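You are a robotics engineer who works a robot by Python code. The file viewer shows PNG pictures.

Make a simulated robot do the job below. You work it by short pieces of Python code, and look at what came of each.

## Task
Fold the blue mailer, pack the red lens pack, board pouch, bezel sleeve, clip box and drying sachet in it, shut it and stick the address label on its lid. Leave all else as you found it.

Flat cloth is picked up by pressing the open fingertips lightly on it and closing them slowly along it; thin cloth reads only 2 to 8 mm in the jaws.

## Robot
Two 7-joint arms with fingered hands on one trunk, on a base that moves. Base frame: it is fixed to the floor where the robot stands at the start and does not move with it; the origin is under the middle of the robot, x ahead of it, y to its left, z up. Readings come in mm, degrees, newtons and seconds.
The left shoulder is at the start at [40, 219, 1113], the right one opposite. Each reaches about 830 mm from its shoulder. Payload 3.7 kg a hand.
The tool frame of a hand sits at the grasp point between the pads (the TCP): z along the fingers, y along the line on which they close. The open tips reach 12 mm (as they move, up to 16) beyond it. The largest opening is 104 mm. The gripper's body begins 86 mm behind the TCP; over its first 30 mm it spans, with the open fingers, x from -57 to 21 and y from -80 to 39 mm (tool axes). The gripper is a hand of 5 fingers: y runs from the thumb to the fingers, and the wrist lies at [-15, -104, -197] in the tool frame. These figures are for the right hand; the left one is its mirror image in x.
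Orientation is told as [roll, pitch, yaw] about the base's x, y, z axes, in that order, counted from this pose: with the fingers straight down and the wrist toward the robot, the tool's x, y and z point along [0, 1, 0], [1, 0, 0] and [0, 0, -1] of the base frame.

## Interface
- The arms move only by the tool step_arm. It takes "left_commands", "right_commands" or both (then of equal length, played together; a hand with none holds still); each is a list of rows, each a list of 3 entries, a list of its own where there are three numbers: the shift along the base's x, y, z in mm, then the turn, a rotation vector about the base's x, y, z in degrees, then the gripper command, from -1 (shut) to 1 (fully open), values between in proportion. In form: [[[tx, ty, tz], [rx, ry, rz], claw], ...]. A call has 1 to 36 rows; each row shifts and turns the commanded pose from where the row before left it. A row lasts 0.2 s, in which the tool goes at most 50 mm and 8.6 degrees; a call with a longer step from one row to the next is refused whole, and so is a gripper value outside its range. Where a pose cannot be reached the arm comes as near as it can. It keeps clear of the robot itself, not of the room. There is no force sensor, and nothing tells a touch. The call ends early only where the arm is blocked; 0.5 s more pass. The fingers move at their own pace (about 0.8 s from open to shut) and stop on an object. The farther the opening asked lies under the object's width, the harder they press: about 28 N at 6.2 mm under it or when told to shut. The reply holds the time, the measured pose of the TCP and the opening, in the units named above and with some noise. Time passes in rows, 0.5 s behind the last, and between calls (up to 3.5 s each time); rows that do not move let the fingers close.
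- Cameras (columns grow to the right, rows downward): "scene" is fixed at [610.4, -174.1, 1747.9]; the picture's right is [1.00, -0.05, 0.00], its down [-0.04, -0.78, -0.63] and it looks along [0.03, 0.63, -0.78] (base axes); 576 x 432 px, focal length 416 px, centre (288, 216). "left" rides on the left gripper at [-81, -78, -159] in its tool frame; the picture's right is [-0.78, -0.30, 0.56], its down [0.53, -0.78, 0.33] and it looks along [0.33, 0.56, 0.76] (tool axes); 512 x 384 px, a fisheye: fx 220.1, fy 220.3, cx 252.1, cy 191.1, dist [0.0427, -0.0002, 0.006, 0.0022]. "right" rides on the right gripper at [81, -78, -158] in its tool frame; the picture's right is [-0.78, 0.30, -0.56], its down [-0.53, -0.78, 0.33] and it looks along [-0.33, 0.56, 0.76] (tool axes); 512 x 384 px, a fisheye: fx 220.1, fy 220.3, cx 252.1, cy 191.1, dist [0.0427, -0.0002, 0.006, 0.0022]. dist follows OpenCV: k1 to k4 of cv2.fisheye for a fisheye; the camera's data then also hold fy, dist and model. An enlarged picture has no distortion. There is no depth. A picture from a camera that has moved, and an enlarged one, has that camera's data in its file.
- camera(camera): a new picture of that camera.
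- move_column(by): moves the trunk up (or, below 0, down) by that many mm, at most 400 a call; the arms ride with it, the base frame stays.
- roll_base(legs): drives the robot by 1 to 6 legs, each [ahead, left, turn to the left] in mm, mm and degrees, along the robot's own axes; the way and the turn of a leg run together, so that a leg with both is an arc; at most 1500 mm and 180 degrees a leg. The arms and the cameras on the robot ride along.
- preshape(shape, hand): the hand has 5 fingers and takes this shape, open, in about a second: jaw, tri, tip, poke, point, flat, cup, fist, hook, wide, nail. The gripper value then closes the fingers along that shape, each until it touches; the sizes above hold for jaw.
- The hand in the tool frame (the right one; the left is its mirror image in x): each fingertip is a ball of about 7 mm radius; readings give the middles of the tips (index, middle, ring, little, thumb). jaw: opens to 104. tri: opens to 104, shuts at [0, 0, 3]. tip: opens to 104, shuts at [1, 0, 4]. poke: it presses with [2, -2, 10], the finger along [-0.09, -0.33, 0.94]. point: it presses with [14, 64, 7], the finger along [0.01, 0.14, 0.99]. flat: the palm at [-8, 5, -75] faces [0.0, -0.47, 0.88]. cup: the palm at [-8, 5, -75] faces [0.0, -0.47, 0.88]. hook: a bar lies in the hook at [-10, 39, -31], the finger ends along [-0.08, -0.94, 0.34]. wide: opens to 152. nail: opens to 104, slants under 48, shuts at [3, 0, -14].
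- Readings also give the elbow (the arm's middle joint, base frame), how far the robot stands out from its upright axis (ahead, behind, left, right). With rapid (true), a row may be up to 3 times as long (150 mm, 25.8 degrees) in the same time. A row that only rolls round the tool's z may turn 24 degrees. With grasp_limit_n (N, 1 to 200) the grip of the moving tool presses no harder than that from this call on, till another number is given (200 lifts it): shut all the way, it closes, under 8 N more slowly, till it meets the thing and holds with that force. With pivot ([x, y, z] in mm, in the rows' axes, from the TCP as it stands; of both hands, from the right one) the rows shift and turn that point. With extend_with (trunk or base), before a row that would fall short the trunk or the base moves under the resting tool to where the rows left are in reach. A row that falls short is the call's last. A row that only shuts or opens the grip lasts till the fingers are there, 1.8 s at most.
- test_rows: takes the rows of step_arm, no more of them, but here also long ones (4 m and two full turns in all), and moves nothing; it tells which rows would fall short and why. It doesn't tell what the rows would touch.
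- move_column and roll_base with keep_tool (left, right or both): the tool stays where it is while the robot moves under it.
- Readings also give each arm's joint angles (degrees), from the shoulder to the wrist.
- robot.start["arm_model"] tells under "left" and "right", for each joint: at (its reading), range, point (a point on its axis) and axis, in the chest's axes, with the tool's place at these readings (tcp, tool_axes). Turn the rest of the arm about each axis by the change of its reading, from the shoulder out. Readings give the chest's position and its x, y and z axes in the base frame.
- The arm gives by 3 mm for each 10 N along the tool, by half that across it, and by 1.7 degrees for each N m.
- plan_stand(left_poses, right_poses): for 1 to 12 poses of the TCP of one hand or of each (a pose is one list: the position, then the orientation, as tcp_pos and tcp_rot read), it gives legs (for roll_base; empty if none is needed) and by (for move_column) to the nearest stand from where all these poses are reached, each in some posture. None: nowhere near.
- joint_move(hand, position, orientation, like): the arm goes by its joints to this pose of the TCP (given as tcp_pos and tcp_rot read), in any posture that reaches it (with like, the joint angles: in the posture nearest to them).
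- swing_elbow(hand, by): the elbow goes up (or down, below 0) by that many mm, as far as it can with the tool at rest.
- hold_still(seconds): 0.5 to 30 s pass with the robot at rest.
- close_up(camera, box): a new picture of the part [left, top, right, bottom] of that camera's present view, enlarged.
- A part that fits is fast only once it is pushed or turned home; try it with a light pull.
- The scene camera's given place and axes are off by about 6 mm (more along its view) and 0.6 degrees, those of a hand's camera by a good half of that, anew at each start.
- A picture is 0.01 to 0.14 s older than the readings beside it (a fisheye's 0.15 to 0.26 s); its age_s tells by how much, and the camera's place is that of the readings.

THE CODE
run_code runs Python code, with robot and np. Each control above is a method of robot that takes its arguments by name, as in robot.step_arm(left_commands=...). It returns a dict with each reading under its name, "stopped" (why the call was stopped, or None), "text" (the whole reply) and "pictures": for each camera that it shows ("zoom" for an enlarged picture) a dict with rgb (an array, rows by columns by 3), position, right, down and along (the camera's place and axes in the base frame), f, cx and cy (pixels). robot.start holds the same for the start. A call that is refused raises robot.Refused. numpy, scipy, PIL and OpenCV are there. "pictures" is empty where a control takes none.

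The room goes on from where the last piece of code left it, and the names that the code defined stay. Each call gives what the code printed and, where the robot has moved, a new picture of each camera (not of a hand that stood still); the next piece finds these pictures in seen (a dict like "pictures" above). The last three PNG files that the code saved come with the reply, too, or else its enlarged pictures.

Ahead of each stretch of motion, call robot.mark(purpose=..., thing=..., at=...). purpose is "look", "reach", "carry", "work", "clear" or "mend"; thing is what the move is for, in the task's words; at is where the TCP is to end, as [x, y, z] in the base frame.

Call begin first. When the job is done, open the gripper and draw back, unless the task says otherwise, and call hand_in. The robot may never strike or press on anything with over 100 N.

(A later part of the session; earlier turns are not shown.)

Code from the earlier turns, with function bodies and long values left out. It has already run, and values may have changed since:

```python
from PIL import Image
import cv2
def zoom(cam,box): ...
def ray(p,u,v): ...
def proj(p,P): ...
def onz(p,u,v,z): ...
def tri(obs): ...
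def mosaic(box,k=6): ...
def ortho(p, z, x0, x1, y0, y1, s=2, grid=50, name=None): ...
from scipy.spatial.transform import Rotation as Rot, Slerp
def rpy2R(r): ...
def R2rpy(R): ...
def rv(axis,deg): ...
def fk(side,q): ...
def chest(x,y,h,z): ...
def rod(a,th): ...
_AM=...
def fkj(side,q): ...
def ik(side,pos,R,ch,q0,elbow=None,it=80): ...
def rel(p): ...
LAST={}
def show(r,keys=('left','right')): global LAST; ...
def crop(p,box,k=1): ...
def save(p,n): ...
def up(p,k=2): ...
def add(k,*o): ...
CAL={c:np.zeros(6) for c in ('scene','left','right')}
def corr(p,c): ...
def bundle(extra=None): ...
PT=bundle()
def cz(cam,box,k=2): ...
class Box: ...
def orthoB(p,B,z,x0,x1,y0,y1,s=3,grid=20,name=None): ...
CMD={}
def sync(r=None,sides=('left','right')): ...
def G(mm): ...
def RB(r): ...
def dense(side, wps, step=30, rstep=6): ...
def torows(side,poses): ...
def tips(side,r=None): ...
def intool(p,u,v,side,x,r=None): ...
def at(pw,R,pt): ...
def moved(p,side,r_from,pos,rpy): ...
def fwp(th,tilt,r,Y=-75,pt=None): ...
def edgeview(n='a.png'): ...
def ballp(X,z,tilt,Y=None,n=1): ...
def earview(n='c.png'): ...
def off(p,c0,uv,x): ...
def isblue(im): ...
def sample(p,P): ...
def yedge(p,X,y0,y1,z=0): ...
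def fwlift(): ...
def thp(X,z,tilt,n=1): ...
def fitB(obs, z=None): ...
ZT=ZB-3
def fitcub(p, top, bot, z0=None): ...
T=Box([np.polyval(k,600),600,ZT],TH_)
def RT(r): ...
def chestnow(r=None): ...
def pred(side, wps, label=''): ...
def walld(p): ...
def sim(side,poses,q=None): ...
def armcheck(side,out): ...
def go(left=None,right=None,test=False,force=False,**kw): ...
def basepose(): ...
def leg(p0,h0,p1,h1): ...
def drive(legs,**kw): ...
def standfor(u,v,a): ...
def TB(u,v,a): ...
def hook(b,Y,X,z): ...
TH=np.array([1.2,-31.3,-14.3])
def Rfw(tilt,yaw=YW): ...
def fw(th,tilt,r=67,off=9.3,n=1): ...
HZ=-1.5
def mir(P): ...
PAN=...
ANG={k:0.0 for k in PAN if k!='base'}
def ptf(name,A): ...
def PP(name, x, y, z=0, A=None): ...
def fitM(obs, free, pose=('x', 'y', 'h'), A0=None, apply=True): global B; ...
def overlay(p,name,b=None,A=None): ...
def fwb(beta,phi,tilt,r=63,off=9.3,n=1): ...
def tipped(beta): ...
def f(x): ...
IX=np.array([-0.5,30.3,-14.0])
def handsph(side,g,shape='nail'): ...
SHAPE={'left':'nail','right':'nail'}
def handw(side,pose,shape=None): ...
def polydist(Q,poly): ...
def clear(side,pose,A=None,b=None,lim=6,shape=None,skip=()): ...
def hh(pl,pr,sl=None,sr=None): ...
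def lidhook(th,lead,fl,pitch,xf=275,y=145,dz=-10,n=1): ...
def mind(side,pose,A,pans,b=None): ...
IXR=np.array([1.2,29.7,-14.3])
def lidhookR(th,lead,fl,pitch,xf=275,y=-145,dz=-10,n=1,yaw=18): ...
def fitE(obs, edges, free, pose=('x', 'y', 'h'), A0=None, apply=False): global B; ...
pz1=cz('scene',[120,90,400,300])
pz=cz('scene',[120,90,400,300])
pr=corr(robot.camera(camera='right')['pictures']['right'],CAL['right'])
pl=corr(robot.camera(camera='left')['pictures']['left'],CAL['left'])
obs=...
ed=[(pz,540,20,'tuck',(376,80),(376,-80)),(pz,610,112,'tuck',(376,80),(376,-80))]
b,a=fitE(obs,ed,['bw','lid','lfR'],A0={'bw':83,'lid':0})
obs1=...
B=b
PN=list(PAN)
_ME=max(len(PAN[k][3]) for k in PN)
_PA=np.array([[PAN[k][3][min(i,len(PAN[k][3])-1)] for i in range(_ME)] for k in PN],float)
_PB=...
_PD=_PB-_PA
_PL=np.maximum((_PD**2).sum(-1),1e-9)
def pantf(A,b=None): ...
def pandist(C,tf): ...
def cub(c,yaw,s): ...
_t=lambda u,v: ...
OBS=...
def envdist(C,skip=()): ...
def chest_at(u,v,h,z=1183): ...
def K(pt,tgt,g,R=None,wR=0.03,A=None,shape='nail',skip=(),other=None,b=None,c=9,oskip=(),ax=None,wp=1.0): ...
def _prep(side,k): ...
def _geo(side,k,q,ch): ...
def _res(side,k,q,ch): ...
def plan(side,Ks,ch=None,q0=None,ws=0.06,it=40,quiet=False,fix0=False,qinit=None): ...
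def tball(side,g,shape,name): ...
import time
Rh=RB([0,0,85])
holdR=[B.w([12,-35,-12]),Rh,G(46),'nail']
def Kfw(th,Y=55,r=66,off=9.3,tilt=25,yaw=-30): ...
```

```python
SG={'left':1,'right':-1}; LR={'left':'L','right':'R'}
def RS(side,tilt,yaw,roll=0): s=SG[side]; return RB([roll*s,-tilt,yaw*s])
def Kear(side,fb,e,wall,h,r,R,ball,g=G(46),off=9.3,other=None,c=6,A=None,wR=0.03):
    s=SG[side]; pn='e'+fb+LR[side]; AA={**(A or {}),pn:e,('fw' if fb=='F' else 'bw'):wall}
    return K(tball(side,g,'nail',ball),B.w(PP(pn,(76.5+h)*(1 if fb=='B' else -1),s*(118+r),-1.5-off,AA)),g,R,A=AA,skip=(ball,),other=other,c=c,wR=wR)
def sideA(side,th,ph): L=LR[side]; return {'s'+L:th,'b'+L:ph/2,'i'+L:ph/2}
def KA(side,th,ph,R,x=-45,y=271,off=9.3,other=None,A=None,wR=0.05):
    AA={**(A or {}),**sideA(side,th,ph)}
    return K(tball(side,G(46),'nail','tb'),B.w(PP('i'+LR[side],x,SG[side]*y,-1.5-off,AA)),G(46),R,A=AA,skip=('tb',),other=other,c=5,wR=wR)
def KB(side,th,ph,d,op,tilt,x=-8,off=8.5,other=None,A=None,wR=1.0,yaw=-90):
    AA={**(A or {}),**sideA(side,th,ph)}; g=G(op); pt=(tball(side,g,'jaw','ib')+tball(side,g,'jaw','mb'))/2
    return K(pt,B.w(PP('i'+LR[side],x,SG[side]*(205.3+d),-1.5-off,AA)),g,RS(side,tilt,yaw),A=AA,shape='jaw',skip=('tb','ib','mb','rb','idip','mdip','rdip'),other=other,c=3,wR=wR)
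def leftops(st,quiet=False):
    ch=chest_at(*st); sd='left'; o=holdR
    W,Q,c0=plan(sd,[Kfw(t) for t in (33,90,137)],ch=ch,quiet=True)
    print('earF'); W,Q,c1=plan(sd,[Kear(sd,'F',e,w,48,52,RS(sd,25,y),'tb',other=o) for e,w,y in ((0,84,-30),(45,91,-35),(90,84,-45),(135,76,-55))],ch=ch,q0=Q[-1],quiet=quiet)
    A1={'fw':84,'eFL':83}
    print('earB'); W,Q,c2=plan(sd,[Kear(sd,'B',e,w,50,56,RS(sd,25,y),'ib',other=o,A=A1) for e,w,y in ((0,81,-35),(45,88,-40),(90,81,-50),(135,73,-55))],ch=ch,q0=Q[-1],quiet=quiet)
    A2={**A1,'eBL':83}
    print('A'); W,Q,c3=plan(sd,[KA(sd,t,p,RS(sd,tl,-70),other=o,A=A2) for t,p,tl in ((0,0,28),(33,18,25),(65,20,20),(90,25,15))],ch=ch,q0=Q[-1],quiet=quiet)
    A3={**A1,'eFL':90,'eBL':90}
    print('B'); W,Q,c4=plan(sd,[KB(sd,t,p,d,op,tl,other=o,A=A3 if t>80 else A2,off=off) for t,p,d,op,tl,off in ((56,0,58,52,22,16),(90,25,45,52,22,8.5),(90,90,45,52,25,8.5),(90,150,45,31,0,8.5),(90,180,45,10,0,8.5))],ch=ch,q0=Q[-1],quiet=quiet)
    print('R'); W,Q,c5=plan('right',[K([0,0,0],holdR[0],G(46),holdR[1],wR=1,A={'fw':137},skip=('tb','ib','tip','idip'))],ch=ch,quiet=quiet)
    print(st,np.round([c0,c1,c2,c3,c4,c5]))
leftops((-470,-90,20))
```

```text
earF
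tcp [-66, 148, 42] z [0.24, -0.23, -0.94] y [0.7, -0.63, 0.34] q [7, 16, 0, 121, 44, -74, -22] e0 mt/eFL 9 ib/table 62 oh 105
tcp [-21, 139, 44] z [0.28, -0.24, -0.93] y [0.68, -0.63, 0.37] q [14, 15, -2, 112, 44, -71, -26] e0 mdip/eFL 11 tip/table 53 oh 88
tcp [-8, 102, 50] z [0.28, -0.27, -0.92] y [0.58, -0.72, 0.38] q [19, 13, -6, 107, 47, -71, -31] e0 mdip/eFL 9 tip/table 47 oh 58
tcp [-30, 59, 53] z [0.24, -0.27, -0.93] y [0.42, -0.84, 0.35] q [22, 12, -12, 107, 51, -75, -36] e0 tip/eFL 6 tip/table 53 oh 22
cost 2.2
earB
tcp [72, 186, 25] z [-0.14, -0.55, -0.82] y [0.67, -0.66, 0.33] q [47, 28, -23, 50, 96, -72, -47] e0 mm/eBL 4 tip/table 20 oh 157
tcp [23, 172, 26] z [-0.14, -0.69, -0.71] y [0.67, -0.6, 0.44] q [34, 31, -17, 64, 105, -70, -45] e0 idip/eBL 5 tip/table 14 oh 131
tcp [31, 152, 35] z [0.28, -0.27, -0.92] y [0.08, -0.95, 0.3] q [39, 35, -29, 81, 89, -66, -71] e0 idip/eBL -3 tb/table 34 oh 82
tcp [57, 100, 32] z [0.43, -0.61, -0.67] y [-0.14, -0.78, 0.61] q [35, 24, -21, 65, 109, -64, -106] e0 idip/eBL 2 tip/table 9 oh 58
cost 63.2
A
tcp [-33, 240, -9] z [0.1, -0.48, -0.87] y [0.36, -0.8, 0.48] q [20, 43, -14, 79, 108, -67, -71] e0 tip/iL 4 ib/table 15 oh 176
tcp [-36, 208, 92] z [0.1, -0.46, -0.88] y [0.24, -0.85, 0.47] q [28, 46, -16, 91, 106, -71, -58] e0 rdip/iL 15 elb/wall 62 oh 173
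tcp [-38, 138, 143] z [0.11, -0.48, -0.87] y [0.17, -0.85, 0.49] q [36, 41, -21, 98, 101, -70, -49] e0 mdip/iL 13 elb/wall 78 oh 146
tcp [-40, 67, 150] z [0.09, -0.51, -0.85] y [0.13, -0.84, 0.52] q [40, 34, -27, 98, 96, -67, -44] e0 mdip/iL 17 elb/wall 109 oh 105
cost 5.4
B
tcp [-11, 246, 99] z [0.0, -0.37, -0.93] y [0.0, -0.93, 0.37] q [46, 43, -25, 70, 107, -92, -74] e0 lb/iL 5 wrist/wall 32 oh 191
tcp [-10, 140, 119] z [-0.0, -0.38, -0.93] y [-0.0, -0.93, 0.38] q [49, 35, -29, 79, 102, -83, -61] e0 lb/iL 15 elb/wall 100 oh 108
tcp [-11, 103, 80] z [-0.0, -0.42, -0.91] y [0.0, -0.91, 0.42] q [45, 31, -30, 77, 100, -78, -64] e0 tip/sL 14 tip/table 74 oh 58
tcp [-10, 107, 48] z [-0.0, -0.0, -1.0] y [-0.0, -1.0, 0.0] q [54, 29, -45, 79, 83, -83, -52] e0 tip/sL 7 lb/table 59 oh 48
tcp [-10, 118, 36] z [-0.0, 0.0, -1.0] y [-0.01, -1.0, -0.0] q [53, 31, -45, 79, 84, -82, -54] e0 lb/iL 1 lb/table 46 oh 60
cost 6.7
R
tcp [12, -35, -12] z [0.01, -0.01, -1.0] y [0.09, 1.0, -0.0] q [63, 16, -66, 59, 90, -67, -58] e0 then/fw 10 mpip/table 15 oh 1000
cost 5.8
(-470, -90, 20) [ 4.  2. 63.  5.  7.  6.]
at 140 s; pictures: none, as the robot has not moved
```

```python
def KearB(sd,e,w,y,tl=25,h=None,r=54,other=None,A=None):
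    if e<70: k=Kear(sd,'B',e,w,h or 48,r,RS(sd,tl,y),'ib',other=other,A=A,off=8.7,c=5,wR=0.08)
    else:
        k=Kear(sd,'B',e,w,h or 54,r-4,RS(sd,tl,y),'idip',other=other,A=A,off=9.7,c=4,wR=0.08); k['skip']=('ib','idip','ipip')
    return k
def leftops(st,quiet=False):
    ch=chest_at(*st); sd='left'; o=holdR
    W,Q,c0=plan(sd,[Kfw(t) for t in (33,90,137)],ch=ch,quiet=True)
    W,Q,c1=plan(sd,[Kear(sd,'F',e,w,48,52,RS(sd,25,y),'tb',other=o) for e,w,y in ((0,84,-30),(45,91,-35),(90,84,-45),(135,76,-55))],ch=ch,q0=Q[-1],quiet=True)
    A1={'fw':84,'eFL':83}
    W,Q,c2=plan(sd,[KearB(sd,e,w,y,other=o,A=A1) for e,w,y in ((0,81,-35),(30,88,-35),(60,86,-30),(90,81,-30),(115,77,-30),(135,73,-30))],ch=ch,q0=Q[-1],quiet=quiet)
    A2={**A1,'eBL':83}
    W,Q,c3=plan(sd,[KA(sd,t,p,RS(sd,tl,-70),other=o,A=A2) for t,p,tl in ((0,0,28),(33,18,25),(65,20,20),(90,25,15))],ch=ch,q0=Q[-1],quiet=quiet)
    A3={**A1,'eFL':90,'eBL':90}
    W,Q,c4=plan(sd,[KB(sd,t,p,d,op,tl,other=o,A=A3 if t>80 else A2,off=off) for t,p,d,op,tl,off in ((56,0,58,52,22,16),(90,25,45,52,22,8.5),(90,90,45,52,25,8.5),(90,150,45,31,0,8.5),(90,180,45,10,0,8.5))],ch=ch,q0=Q[-1],quiet=quiet)
    W,Q,c5=plan('right',[K([0,0,0],holdR[0],G(46),holdR[1],wR=1,A={'fw':137},skip=('tb','ib','tip','idip'))],ch=ch,quiet=quiet)
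    print(st,np.round([c0,c1,c2,c3,c4,c5]))
leftops((-465,-60,12))
for st in [(-465,-51,6.7),(-445,-60,12),(-445,-80,16)]: leftops(st,True)
```

```text
tcp [73, 188, 23] z [-0.07, -0.44, -0.9] y [0.6, -0.74, 0.31] q [32, 19, 13, 72, 64, -87, -45] e0 mm/eBL 2 tip/table 22 oh 152
tcp [39, 181, 23] z [0.17, -0.37, -0.91] y [0.73, -0.57, 0.37] q [16, 10, 18, 100, 50, -78, -34] e0 idip/eBL 5 tip/table 19 oh 137
tcp [16, 155, 25] z [0.26, -0.48, -0.84] y [0.85, -0.29, 0.43] q [8, -1, 20, 111, 42, -70, -22] e0 idip/eBL 4 tip/table 18 oh 118
tcp [5, 145, 18] z [0.32, -0.29, -0.9] y [0.78, -0.47, 0.42] q [5, 1, 13, 116, 34, -68, -28] e0 tip/sL 8 tb/table 14 oh 95
tcp [13, 126, 20] z [0.35, -0.26, -0.9] y [0.74, -0.51, 0.43] q [6, 1, 9, 115, 31, -66, -29] e0 tb/eFL 9 tip/table 13 oh 76
tcp [28, 115, 21] z [0.38, -0.2, -0.9] y [0.68, -0.6, 0.42] q [9, 3, 5, 112, 30, -65, -33] e0 tb/eFL 4 tip/table 14 oh 67
cost 24.1
tcp [-28, 243, -9] z [0.16, -0.48, -0.86] y [0.5, -0.71, 0.49] q [6, 16, 29, 96, 75, -86, -60] e0 tip/iL 4 ib/table 14 oh 181
tcp [-33, 209, 92] z [0.19, -0.43, -0.88] y [0.32, -0.82, 0.47] q [14, 20, 23, 108, 76, -94, -50] e0 rdip/iL 16 wrist/wall 83 oh 173
tcp [-35, 138, 142] z [0.18, -0.44, -0.88] y [0.23, -0.85, 0.47] q [23, 16, 14, 113, 72, -95, -42] e0 mdip/iL 13 tip/table 134 oh 144
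tcp [-37, 67, 148] z [0.13, -0.47, -0.88] y [0.19, -0.85, 0.48] q [27, 11, 5, 111, 67, -93, -38] e0 mdip/iL 16 tip/table 138 oh 102
cost 6.0
tcp [-11, 246, 99] z [0.0, -0.37, -0.93] y [0.0, -0.93, 0.37] q [29, 35, 8, 84, 91, -103, -65] e0 lb/iL 5 wrist/wall 32 oh 191
tcp [-10, 140, 119] z [-0.0, -0.38, -0.93] y [-0.0, -0.93, 0.38] q [34, 25, 1, 92, 83, -99, -53] e0 lb/iL 15 tip/table 115 oh 108
tcp [-11, 103, 80] z [-0.0, -0.42, -0.91] y [0.0, -0.91, 0.42] q [30, 19, 1, 90, 79, -95, -58] e0 tip/sL 14 tip/table 74 oh 58
tcp [-10, 107, 48] z [0.0, -0.0, -1.0] y [-0.0, -1.0, 0.0] q [37, 20, -13, 91, 62, -101, -50] e0 tip/sL 7 lb/table 59 oh 48
tcp [-10, 118, 36] z [-0.0, 0.0, -1.0] y [-0.01, -1.0, -0.0] q [35, 21, -12, 90, 62, -100, -52] e0 lb/iL 1 lb/table 46 oh 60
cost 6.4
tcp [12, -35, -12] z [0.01, -0.01, -1.0] y [0.09, 1.0, -0.0] q [64, 7, -65, 51, 90, -71, -65] e0 then/fw 10 mpip/table 15 oh 1000
cost 6.6
(-465, -60, 12) [ 4.  2. 24.  6.  6.  7.]
(-465, -51, 6.7) [ 5.  2. 27.  7.  7.  8.]
(-445, -60, 12) [ 5.  2. 24.  6.  7.  6.]
(-445, -80, 16) [ 4.  2. 50.  6.  6.  6.]
at 140 s; pictures: none, as the robot has not moved
```

```python
def chk(side,wps,A=None,skip=(),other=None,shape=None,b=None,oskip=(),start=None):
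    old=CMD[side]
    if start is not None: CMD[side]=list(start[:3])
    out=[]
    try:
        for j,w in enumerate(wps):
            AA=A[j] if isinstance(A,list) else A; A0=(A[max(j-1,0)] if isinstance(A,list) else A)
            P=dense(side,[w[:3]],6,2); m=(1e3,); me=(1e3,); mo=1e3
            for i,ps in enumerate(P):
                t=(i+1)/len(P); At={k:({**ANG,**(A0 or {})}[k])*(1-t)+v*t for k,v in {**ANG,**(AA or {})}.items()}
                n,C,rad=handw(side,ps,shape); mk=np.array([x not in skip for x in n]); dp=pandist(C,pantf(At,b))-rad; dp[:,~mk]=999
                a_,b_=np.unravel_index(dp.argmin(),dp.shape); m=min(m,(round(float(dp.min()),1),n[b_],PN[a_]))
                E=envdist(C,oskip); de=np.array(list(E.values()))-rad; de[:,~mk]=999; a_,b_=np.unravel_index(de.argmin(),de.shape); me=min(me,(round(float(de.min()),1),n[b_],list(E)[a_]))
                if other is not None:
                    _,C2,r2=handw('left' if side=='right' else 'right',other[:3],other[3] if len(other)>3 else None); mo=min(mo,(np.linalg.norm(C[:,None]-C2,axis=-1)-rad[:,None]-r2).min())
            CMD[side]=list(P[-1]); print(' ',side[0],j,B.l(P[-1][0]).round().astype(int).tolist(),m,me,round(mo))
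    finally: CMD[side]=old
def mark(purpose,thing,p): robot.mark(purpose=purpose,thing=thing,at=[float(x) for x in p])
Wr=[(B.w([102,-205,175]),None,None),(B.w([60,-225,170]),RB([0,-8,40]),None)]
Wl=[(B.w([27,236,20]),None,None),(B.w([15,250,75]),RB([0,-8,-72]),G(46))]
chk('right',Wr); chk('left',Wl)
p0,h0=basepose(); p1=T.w([-455,-60,0]); p1[2]=0; lg=leg(p0,h0,p1,12); print(lg)
for s,w in (('left',Wl),('right',Wr)):
    ws=[]
    for t in (.33,.66,1):
        D=rv([0,0,1],(12-h0)*t); ws.append((D@(w[-1][0]-p0)+p0+(p1-p0)*t,D@w[-1][1],G(46)))
    chk(s,ws,start=(w[-1][0],w[-1][1],G(46)))
```

```text
r 0 [102, -205, 175] (-1.6, 'mdip', 'lfR') (172.8, 'tb', 'table') 1000
  r 1 [60, -225, 170] (6.7, 'idip', 'lfR') (142.7, 'tip', 'stand') 1000
  l 0 [27, 236, 20] (0.2, 'tb', 'iL') (3.2, 'tb', 'table') 1000
  l 1 [15, 250, 75] (26.9, 'rpip', 'eBL') (35.0, 'tb', 'table') 1000
[-97.2234936463809, -13.553262177133414, 5.3]
  l 0 [-24, 267, 75] (68.7, 'ipip', 'lfL') (64.8, 'wrist', 'wall') 1000
  l 1 [-63, 284, 75] (78.8, 'tb', 'iL') (58.4, 'wrist', 'wall') 1000
  l 2 [-103, 301, 75] (84.5, 'tb', 'iL') (52.2, 'wrist', 'wall') 1000
  r 0 [36, -206, 170] (9.4, 'idip', 'lfR') (144.1, 'tip', 'stand') 1000
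  r 1 [11, -187, 170] (28.7, 'idip', 'lfR') (152.6, 'tip', 'stand') 1000
  r 2 [-15, -168, 170] (52.9, 'rpip', 'lfR') (161.7, 'tip', 'stand') 1000
at 140 s; pictures: none, as the robot has not moved
```

```python
Wr=[(B.w([106,-208,175]),None,None),(B.w([60,-232,170]),RB([0,-8,45]),None)]
mark('clear','blue mailer',Wr[-1][0])
r=go(left=Wl,right=Wr)
mark('reach','front wall of the blue mailer',B.w([-112,33,24]))
r,_,_,_=drive([lg])
print(T.l(basepose()[0]),basepose()[1])
pz=cz('scene',[120,90,400,300]); overlay(pz,'a.png')
pl=corr(robot.camera(camera='left')['pictures']['left'],CAL['left']); overlay(pl,'c.png'); Image.open('c.png').resize((1024,768)).save('c.png')
pr=corr(robot.camera(camera='right')['pictures']['right'],CAL['right']); overlay(pr,'b.png'); Image.open('b.png').resize((1024,768)).save('b.png')
```

```text
left tcp [388.0, 841.9, 928.8] [0.0, -8.0, -47.6] op 45.7 q [-3, 39, 29, 120, 82, -96, -41] elb [72, 904, 945] tips [-1.4, 29.4, -14.2] [-1.3, -29.5, -15.6]
right tcp [627.9, 420.9, 1021.0] [0.0, -8.1, 69.2] op 44.1 q [76, 44, -65, 93, 94, -62, -20] elb [398, 81, 1131] tips [0.8, 30.3, -14.5] [1.8, -30.8, -14.3]
base [76.8, 476.6, 6.7] chest [80.5, 476.1, 1183.9] t 142.6
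  err left [-1.3 -1.   1.9] [-0.  -0.   0.2] box [ 13.4 249.6  76.9] wall elbow 147
  err right [ 0.3 -0.7 -0.9] [ 0.1 -0.   0. ] box [  60.  -232.7  169.1] wall elbow 147
left tcp [258.6, 838.8, 927.5] [0.0, -8.1, -42.2] op 45.7 q [-3, 39, 29, 120, 82, -96, -41] elb [-60, 867, 943] tips [-1.4, 29.4, -14.2] [-1.3, -29.5, -15.6]
right tcp [536.9, 443.1, 1021.3] [0.0, -8.2, 74.5] op 44.1 q [76, 44, -65, 92, 94, -62, -20] elb [344, 85, 1134] tips [0.8, 30.3, -14.5] [1.8, -30.8, -14.3]
base [-11.6, 443.8, 12.2] chest [-12.9, 447.2, 1185.9] t 144.3
  err left [-5.7  0.4  0.6]
  err right [-5.1  1.3 -0.6]
[-450.6  -64.7 -848.9] 12.2
at 144 s; pictures: scene, right, left, a.png, c.png, b.png
```

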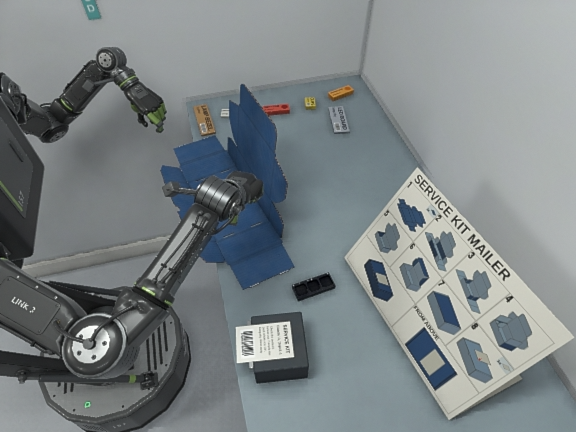

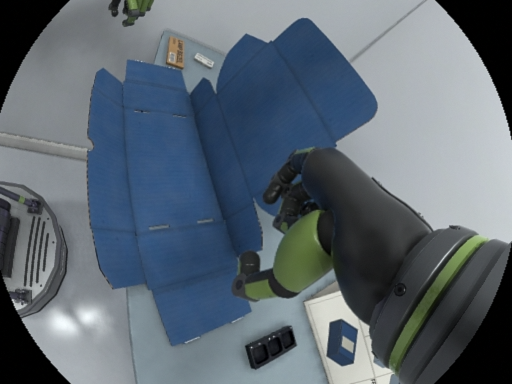

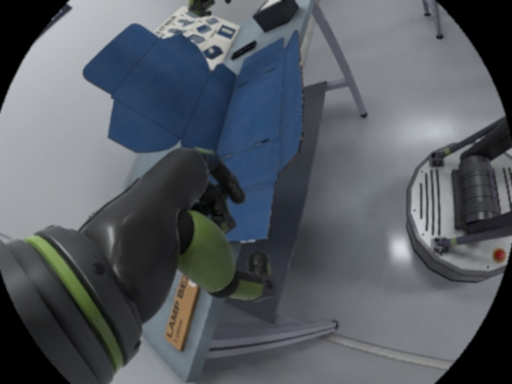

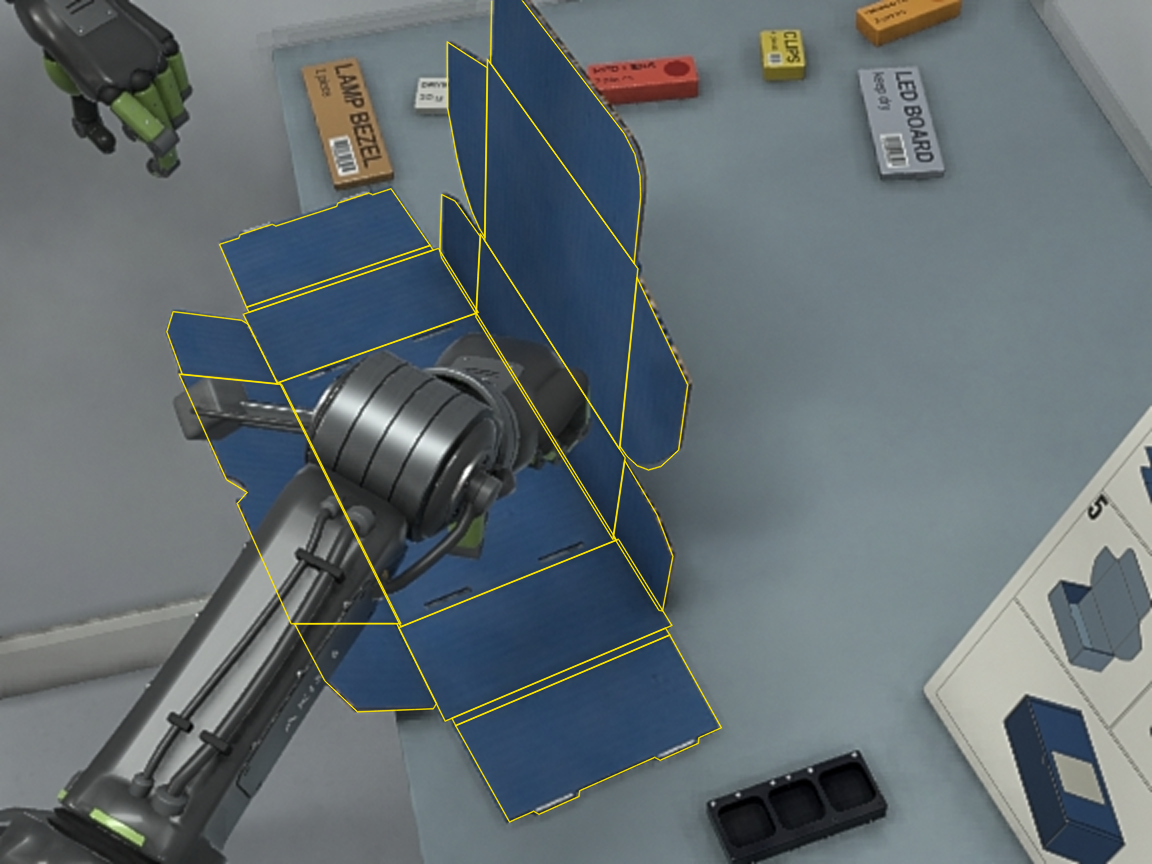

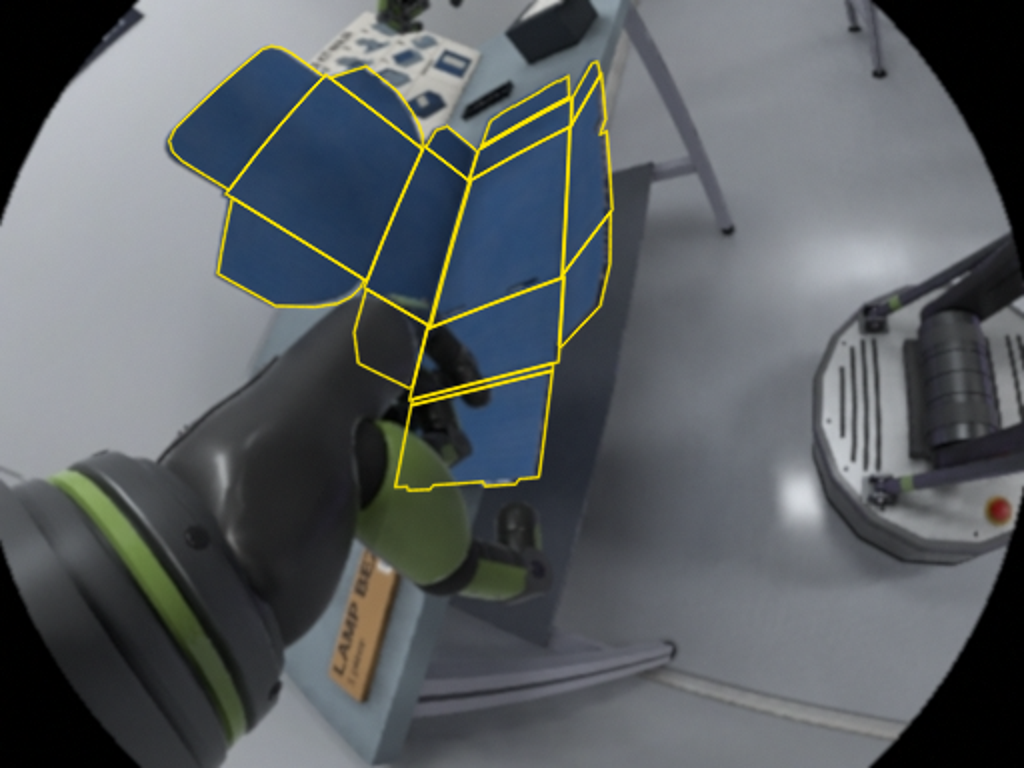

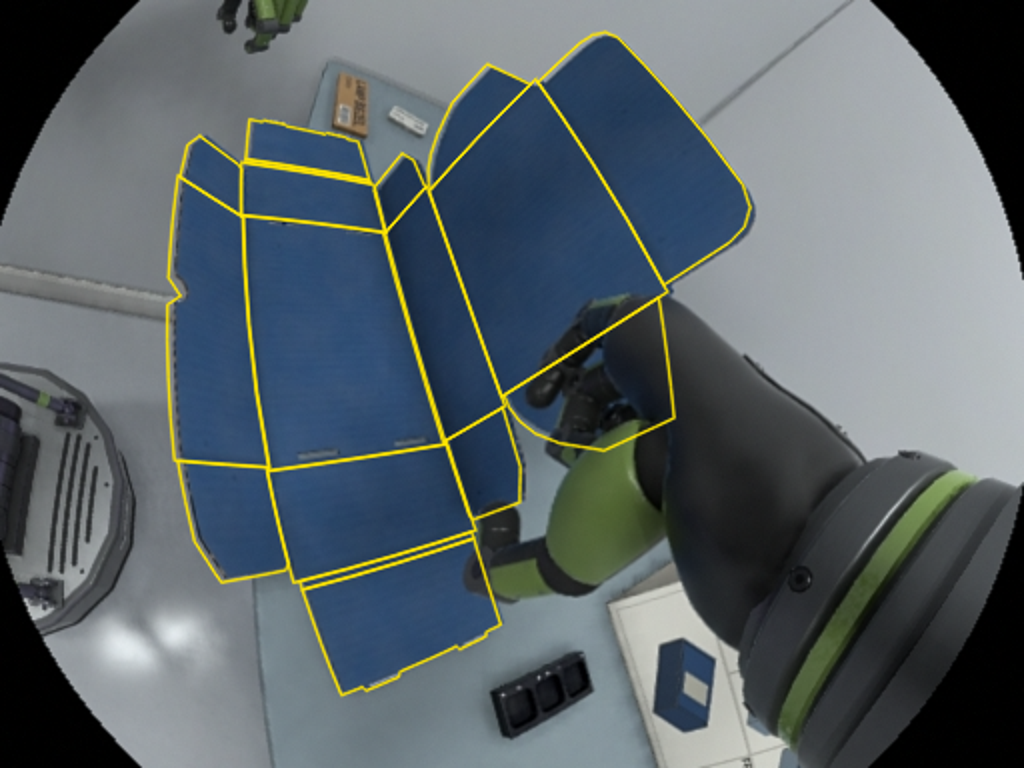

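```python
rr=robot.camera(camera='left'); print([k for k in rr if k not in('text','pictures')])
print(rr['text'][:600])
```

```text
['stopped', 'taken']
taken
at 144 s; pictures: none, as the robot has not moved
```

```python
for s in ('left','right'):
    P=np.array([robot.camera(camera=s)['pictures'][s]['position'] for _ in range(6)])
    R=CMD[s][1]; off=np.array([-81,-78,-159.]) if s=='left' else np.array([81,-78,-158.])
    print(s,(P-R@off-CMD[s][0]).round(1).tolist())
```

```text
left [[-6.6, 0.7, -0.4], [-6.6, 0.7, -0.4], [-6.6, 0.7, -0.4], [-6.6, 0.7, -0.4], [-6.6, 0.7, -0.4], [-6.6, 0.7, -0.4]]
right [[-5.3, 3.5, 0.6], [-5.3, 3.5, 0.6], [-5.3, 3.5, 0.6], [-5.3, 3.5, 0.6], [-5.3, 3.5, 0.6], [-5.3, 3.5, 0.6]]
at 144 s; pictures: none, as the robot has not moved
```

```python
CMD['left'][0]=CMD['left'][0]+[-5.5,0.8,0]; CMD['right'][0]=CMD['right'][0]+[-5,2,0]
holdR=[B.w([12,-35,-12]),RB([0,0,85]),G(46),'nail']
Wr=[(B.w([0,-90,110]),RB([0,-3,72]),None),(B.w([11,-40,30]),holdR[1],None),(B.w([12,-35,-2]),None,None,2),(holdR[0],None,None,2)]
chk('right',Wr); print(armcheck('right',sim('right',dense('right',Wr))))
Ks=[Kfw(33,r=98,off=14),Kfw(33,r=66,off=12.5)]+[Kfw(t) for t in (36,48,62,76,90,104,117,128,137)]
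Wf,Q,c=plan('left',Ks)
Wl=[(B.w([-135,170,75]),RB([0,-18,-50]),None),(B.w([-160,70,45]),Wf[0][1],None)]+Wf[:2]
chk('left',Wl,other=holdR); print(armcheck('left',sim('left',dense('left',Wl+Wf[2:]))))
```

```text
r 0 [0, -90, 110] (41.2, 'lpip', 'lid') (118.3, 'tb', 'table') 1000
  r 1 [11, -40, 30] (22.2, 'lmcp', 'lid') (39.9, 'tb', 'table') 1000
  r 2 [12, -35, -2] (4.9, 'tb', 'base') (7.9, 'tb', 'table') 1000
  r 3 [12, -35, -12] (-5.1, 'tb', 'base') (-2.1, 'tb', 'table') 1000
{'err': np.float64(0.03856643293100597), 'wall': np.float64(652.6098972252885), 'table': np.float64(121.0), 'disp': np.float64(126.4507199101092), 'card': np.float64(246.44482223739442), 'q': array([ 67.,  10., -74.,  55.,  98., -66., -63.]), 'elbowT': array([-119., -320.,  218.])}
tcp [-145, 30, 35] z [-0.04, -0.41, -0.91] y [0.71, -0.65, 0.26] q [-4, 3, -6, 133, 36, -82, -8] e0 ib/fw 14 idip/table 78 oh 94
tcp [-114, 34, 19] z [0.12, -0.35, -0.93] y [0.78, -0.54, 0.3] q [-6, 1, -9, 131, 22, -73, -7] e0 tm/fw 6 ib/table 48 oh 64
tcp [-110, 34, 25] z [0.15, -0.31, -0.94] y [0.78, -0.55, 0.31] q [-5, 1, -11, 132, 18, -74, -7] e0 tm/fw 6 ib/table 51 oh 63
tcp [-102, 34, 37] z [0.17, -0.3, -0.94] y [0.77, -0.55, 0.31] q [-3, 1, -11, 132, 18, -76, -6] e0 tm/fw 9 ib/table 59 oh 56
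tcp [-90, 35, 49] z [0.21, -0.29, -0.93] y [0.77, -0.54, 0.34] q [-1, 1, -11, 132, 16, -76, -5] e0 tm/fw 14 ib/table 69 oh 48
tcp [-74, 36, 59] z [0.27, -0.28, -0.92] y [0.77, -0.51, 0.38] q [0, 1, -12, 132, 13, -73, -5] e0 mdip/fw 18 ib/table 79 oh 42
tcp [-58, 36, 64] z [0.32, -0.27, -0.91] y [0.77, -0.49, 0.42] q [1, 1, -12, 131, 11, -71, -4] e0 mdip/fw 17 tip/table 78 oh 35
tcp [-41, 37, 65] z [0.35, -0.26, -0.9] y [0.77, -0.46, 0.44] q [3, 1, -12, 128, 9, -68, -4] e0 mdip/fw 18 tip/table 69 oh 29
tcp [-26, 38, 62] z [0.37, -0.26, -0.89] y [0.78, -0.43, 0.45] q [4, 1, -12, 126, 8, -66, -2] e0 tip/fw 17 tip/table 59 oh 22
tcp [-14, 39, 57] z [0.38, -0.27, -0.88] y [0.79, -0.39, 0.46] q [4, 1, -12, 123, 7, -63, 0] e0 tip/fw 15 tip/table 50 oh 20
tcp [-5, 40, 51] z [0.38, -0.26, -0.89] y [0.8, -0.38, 0.46] q [5, 1, -11, 121, 7, -62, 0] e0 tip/fw 12 tip/table 42 oh 19
cost 5.3
  l 0 [-135, 170, 75] (44.7, 'tb', 'eFL') (59.6, 'wrist', 'wall') 170
  l 1 [-160, 70, 45] (16.5, 'ib', 'fw') (99.6, 'idip', 'table') 120
  l 2 [-145, 30, 35] (13.7, 'ib', 'fw') (77.8, 'idip', 'table') 94
  l 3 [-114, 34, 19] (3.4, 'tb', 'fw') (47.7, 'ib', 'table') 64
{'err': np.float64(6.925578692073675), 'wall': np.float64(159.6695247117505), 'table': np.float64(162.45659872357385), 'disp': np.float64(358.0841541786628), 'card': np.float64(501.4234890015449), 'q': array([  4.,  -4.,  -9., 121.,   7., -63.,  -5.]), 'elbowT': array([-368.,  134.,   24.])}
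at 144 s; pictures: none, as the robot has not moved
```

```python
Wl=[(B.w([-130,160,70]),RB([0,-14,-50]),None),(B.w([-146,65,42]),Wf[0][1],None)]+Wf[:2]
chk('left',Wl,other=holdR)
o=sim('left',dense('left',Wl+Wf[2:])); print([(round(x[1]),int(x[0][3])) for x in o])
r=go(left=Wl+Wf[2:],test=True)
```

```text
l 0 [-130, 160, 70] (36.5, 'tb', 'eFL') (60.1, 'wrist', 'wall') 155
  l 1 [-146, 65, 42] (16.1, 'tb', 'fw') (88.3, 'idip', 'table') 105
  l 2 [-145, 30, 35] (13.7, 'ib', 'fw') (77.8, 'idip', 'table') 94
  l 3 [-114, 34, 19] (3.4, 'tb', 'fw') (47.7, 'ib', 'table') 64
[(0, 125), (0, 130), (0, 134), (0, 138), (0, 141), (0, 140), (0, 138), (0, 137), (0, 134), (0, 133), (0, 132), (0, 132), (0, 131), (0, 132), (0, 132), (0, 132), (0, 131), (0, 130), (0, 128), (0, 125), (0, 123), (0, 121)]
check left {'err': 0.0, 'wall': 163.2, 'table': 162.5, 'disp': 358.1, 'card': 501.4, 'q': [5.0, -2.0, -10.0, 121.0, 7.0, -62.0, -3.0], 'elbowT': [-367.0, 143.0, 24.0]}
22 every row is in reach
left fingertips at the last pose, as now bent (base frame): [[477.0, 643.0, 930.0], [432.0, 657.0, 943.0], [427.0, 673.0, 948.0], [423.0, 685.0, 953.0], [423.0, 645.0, 904.0]]
at 144 s; pictures: scene
```

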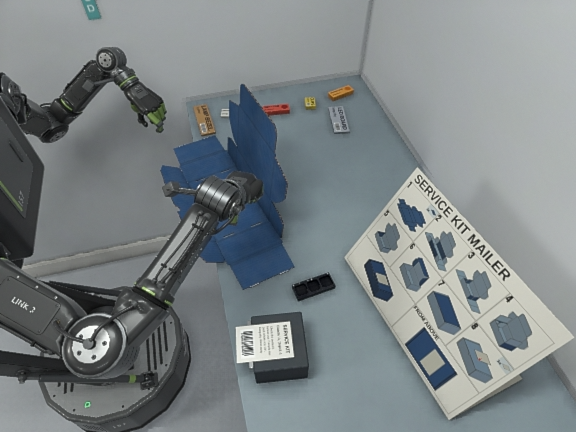

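```python
def pics(A=None,b=None,cams=('scene','left','right'),box=[120,110,400,320],ov=True):
    global pz,pl,pr
    if 'scene' in cams:
        pz=cz('scene',box)
        overlay(pz,'a.png',b=b,A=A) if ov else Image.fromarray(pz['rgb']).save('a.png')
    for s,f in (('left','b.png'),('right','c.png')):
        if s in cams:
            p=corr(robot.camera(camera=s)['pictures'][s],CAL[s])
            if s=='left': pl=p
            else: pr=p
            q=dict(p); q['rgb']=np.clip(255*(cv2.resize(p['rgb'],None,fx=2,fy=2,interpolation=cv2.INTER_CUBIC)/255.)**0.75,0,255).astype(np.uint8)
            im=q['rgb'].copy(); bb=b or B
            if ov:
                for k,(par,_,_,poly) in PAN.items():
                    P=[np.array(poly[i])*(1-t)+np.array(poly[(i+1)%len(poly)])*t for i in range(len(poly)) for t in (0,.2,.4,.6,.8)]
                    W=np.array([bb.w(PP(k,x,y,0,A)) for x,y in P])
                    cv2.polylines(im,[np.clip((proj(p,W)*2+0.5)*8,-3e4,3e4).astype(np.int32)],True,(255,230,0),1,cv2.LINE_AA,3)
            Image.fromarray(im).save(f)
mark('reach','front wall of the blue mailer',Wl[-1][0])
r=go(left=Wl,right=Wr)
pics()
```

```text
left tcp [359.6, 592.1, 873.0] [-12.6, -17.6, -10.8] op 45.7 q [-3, 12, -16, 131, 22, -69, 5] elb [-32, 728, 875] tips [-1.4, 29.4, -14.2] [-1.3, -29.5, -15.6]
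right tcp [503.4, 582.5, 845.6] [-0.3, 0.0, 109.0] op 45.6 q [68, 11, -74, 56, 98, -66, -63] elb [364, 262, 1071] tips [0.8, 30.3, -14.5] [1.2, -29.6, -14.8]
base [-11.5, 443.8, 12.2] chest [-15.4, 446.8, 1184.2] t 147.6
  err left [-1.  -0.8  1.6] [ 0.  -0.1 -0.1] box [-114.8   33.3   21.1] wall elbow 297
  err right [0.2 0.8 5.7] [ 0.1 -0.3 -0.2] box [ 12.5 -34.3  -6.3] wall elbow 297
at 148 s; pictures: scene, right, left, a.png, b.png, c.png
```

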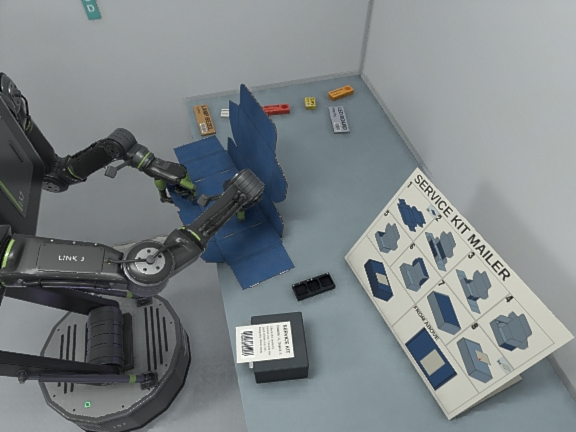

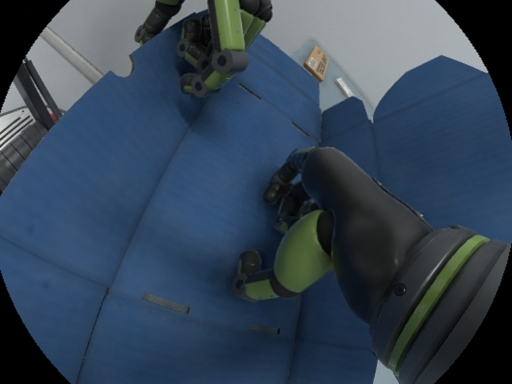

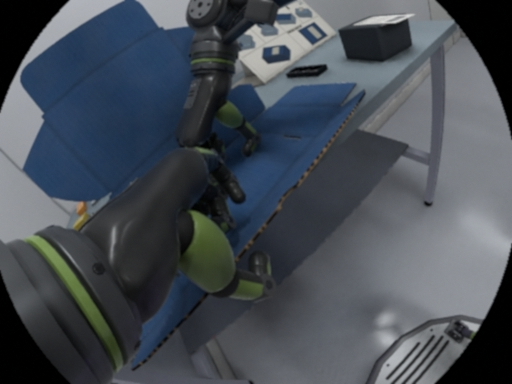

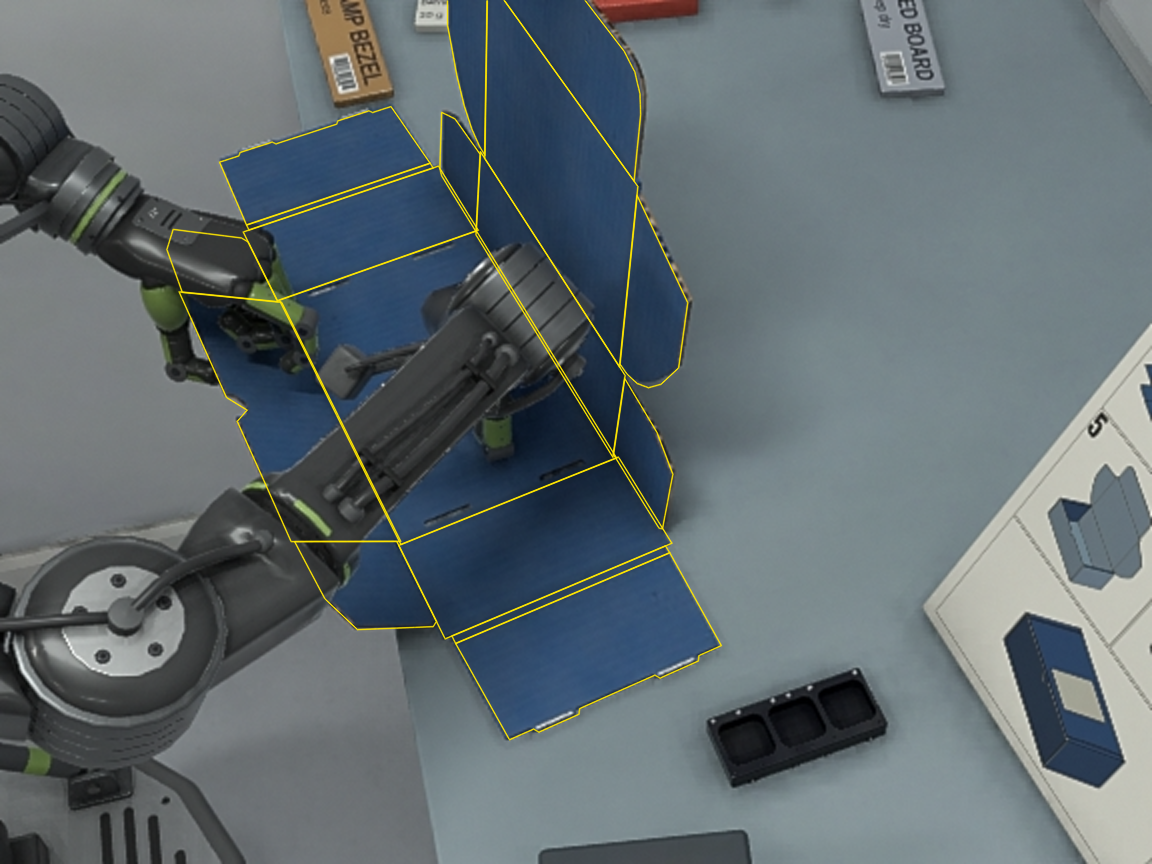

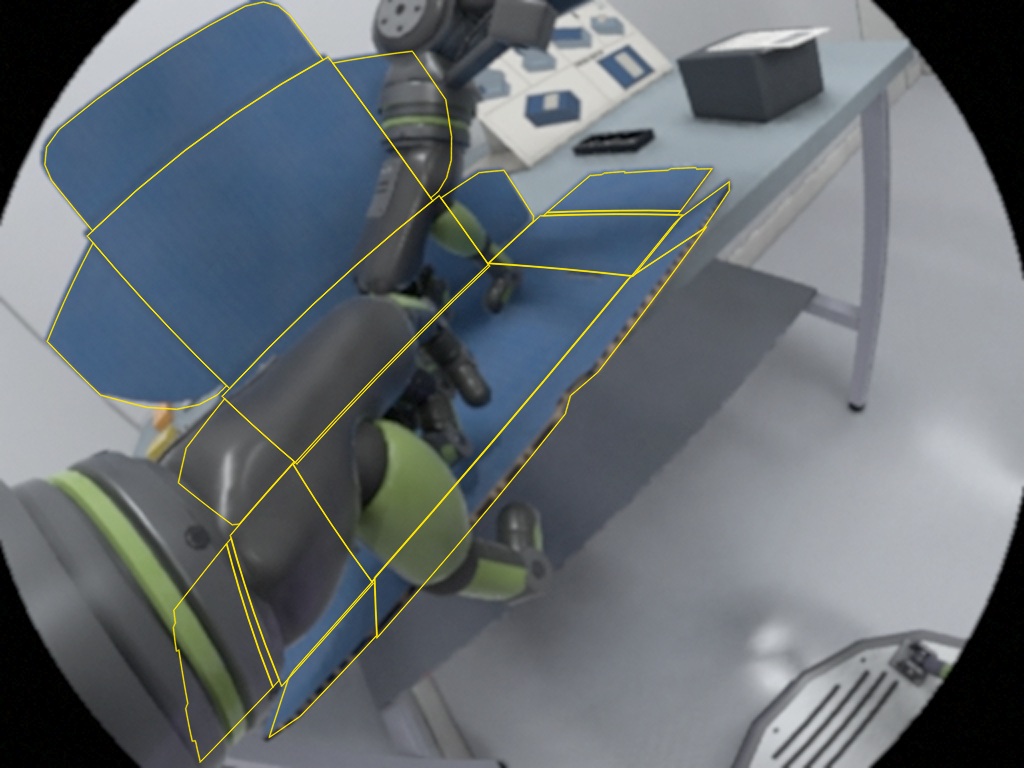

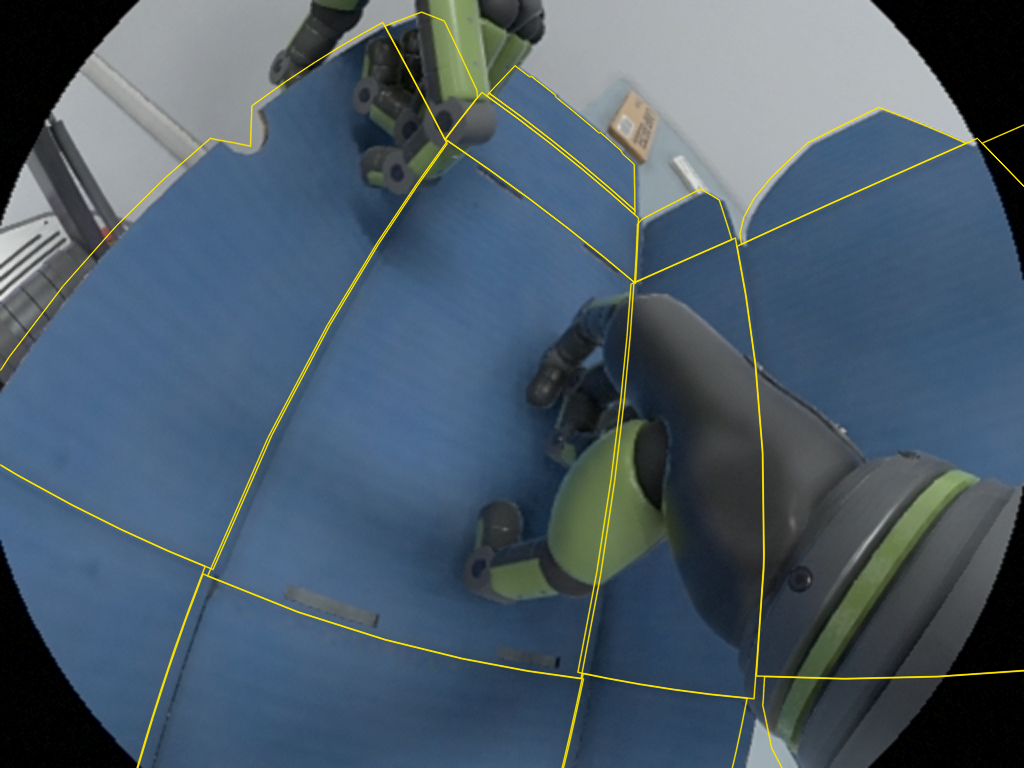

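```python
mark('work','front wall of the blue mailer',Wf[-1][0])
r=go(left=Wf[2:])
pics(A={'fw':137})
```

```text
left tcp [455.6, 642.4, 905.9] [-4.1, -27.2, -1.5] op 45.7 q [9, 12, -20, 122, 6, -62, 15] elb [31, 743, 880] tips [-1.4, 29.4, -14.2] [-1.3, -29.5, -15.6]
base [-11.4, 443.8, 12.2] chest [-13.3, 446.4, 1184.9] t 149.9
  err left [-1.5 -0.4  2.8] [ 0.1 -0.  -0. ] box [-6.6 39.9 54. ] wall elbow 295
at 150 s; pictures: scene, left, a.png, b.png, c.png
```

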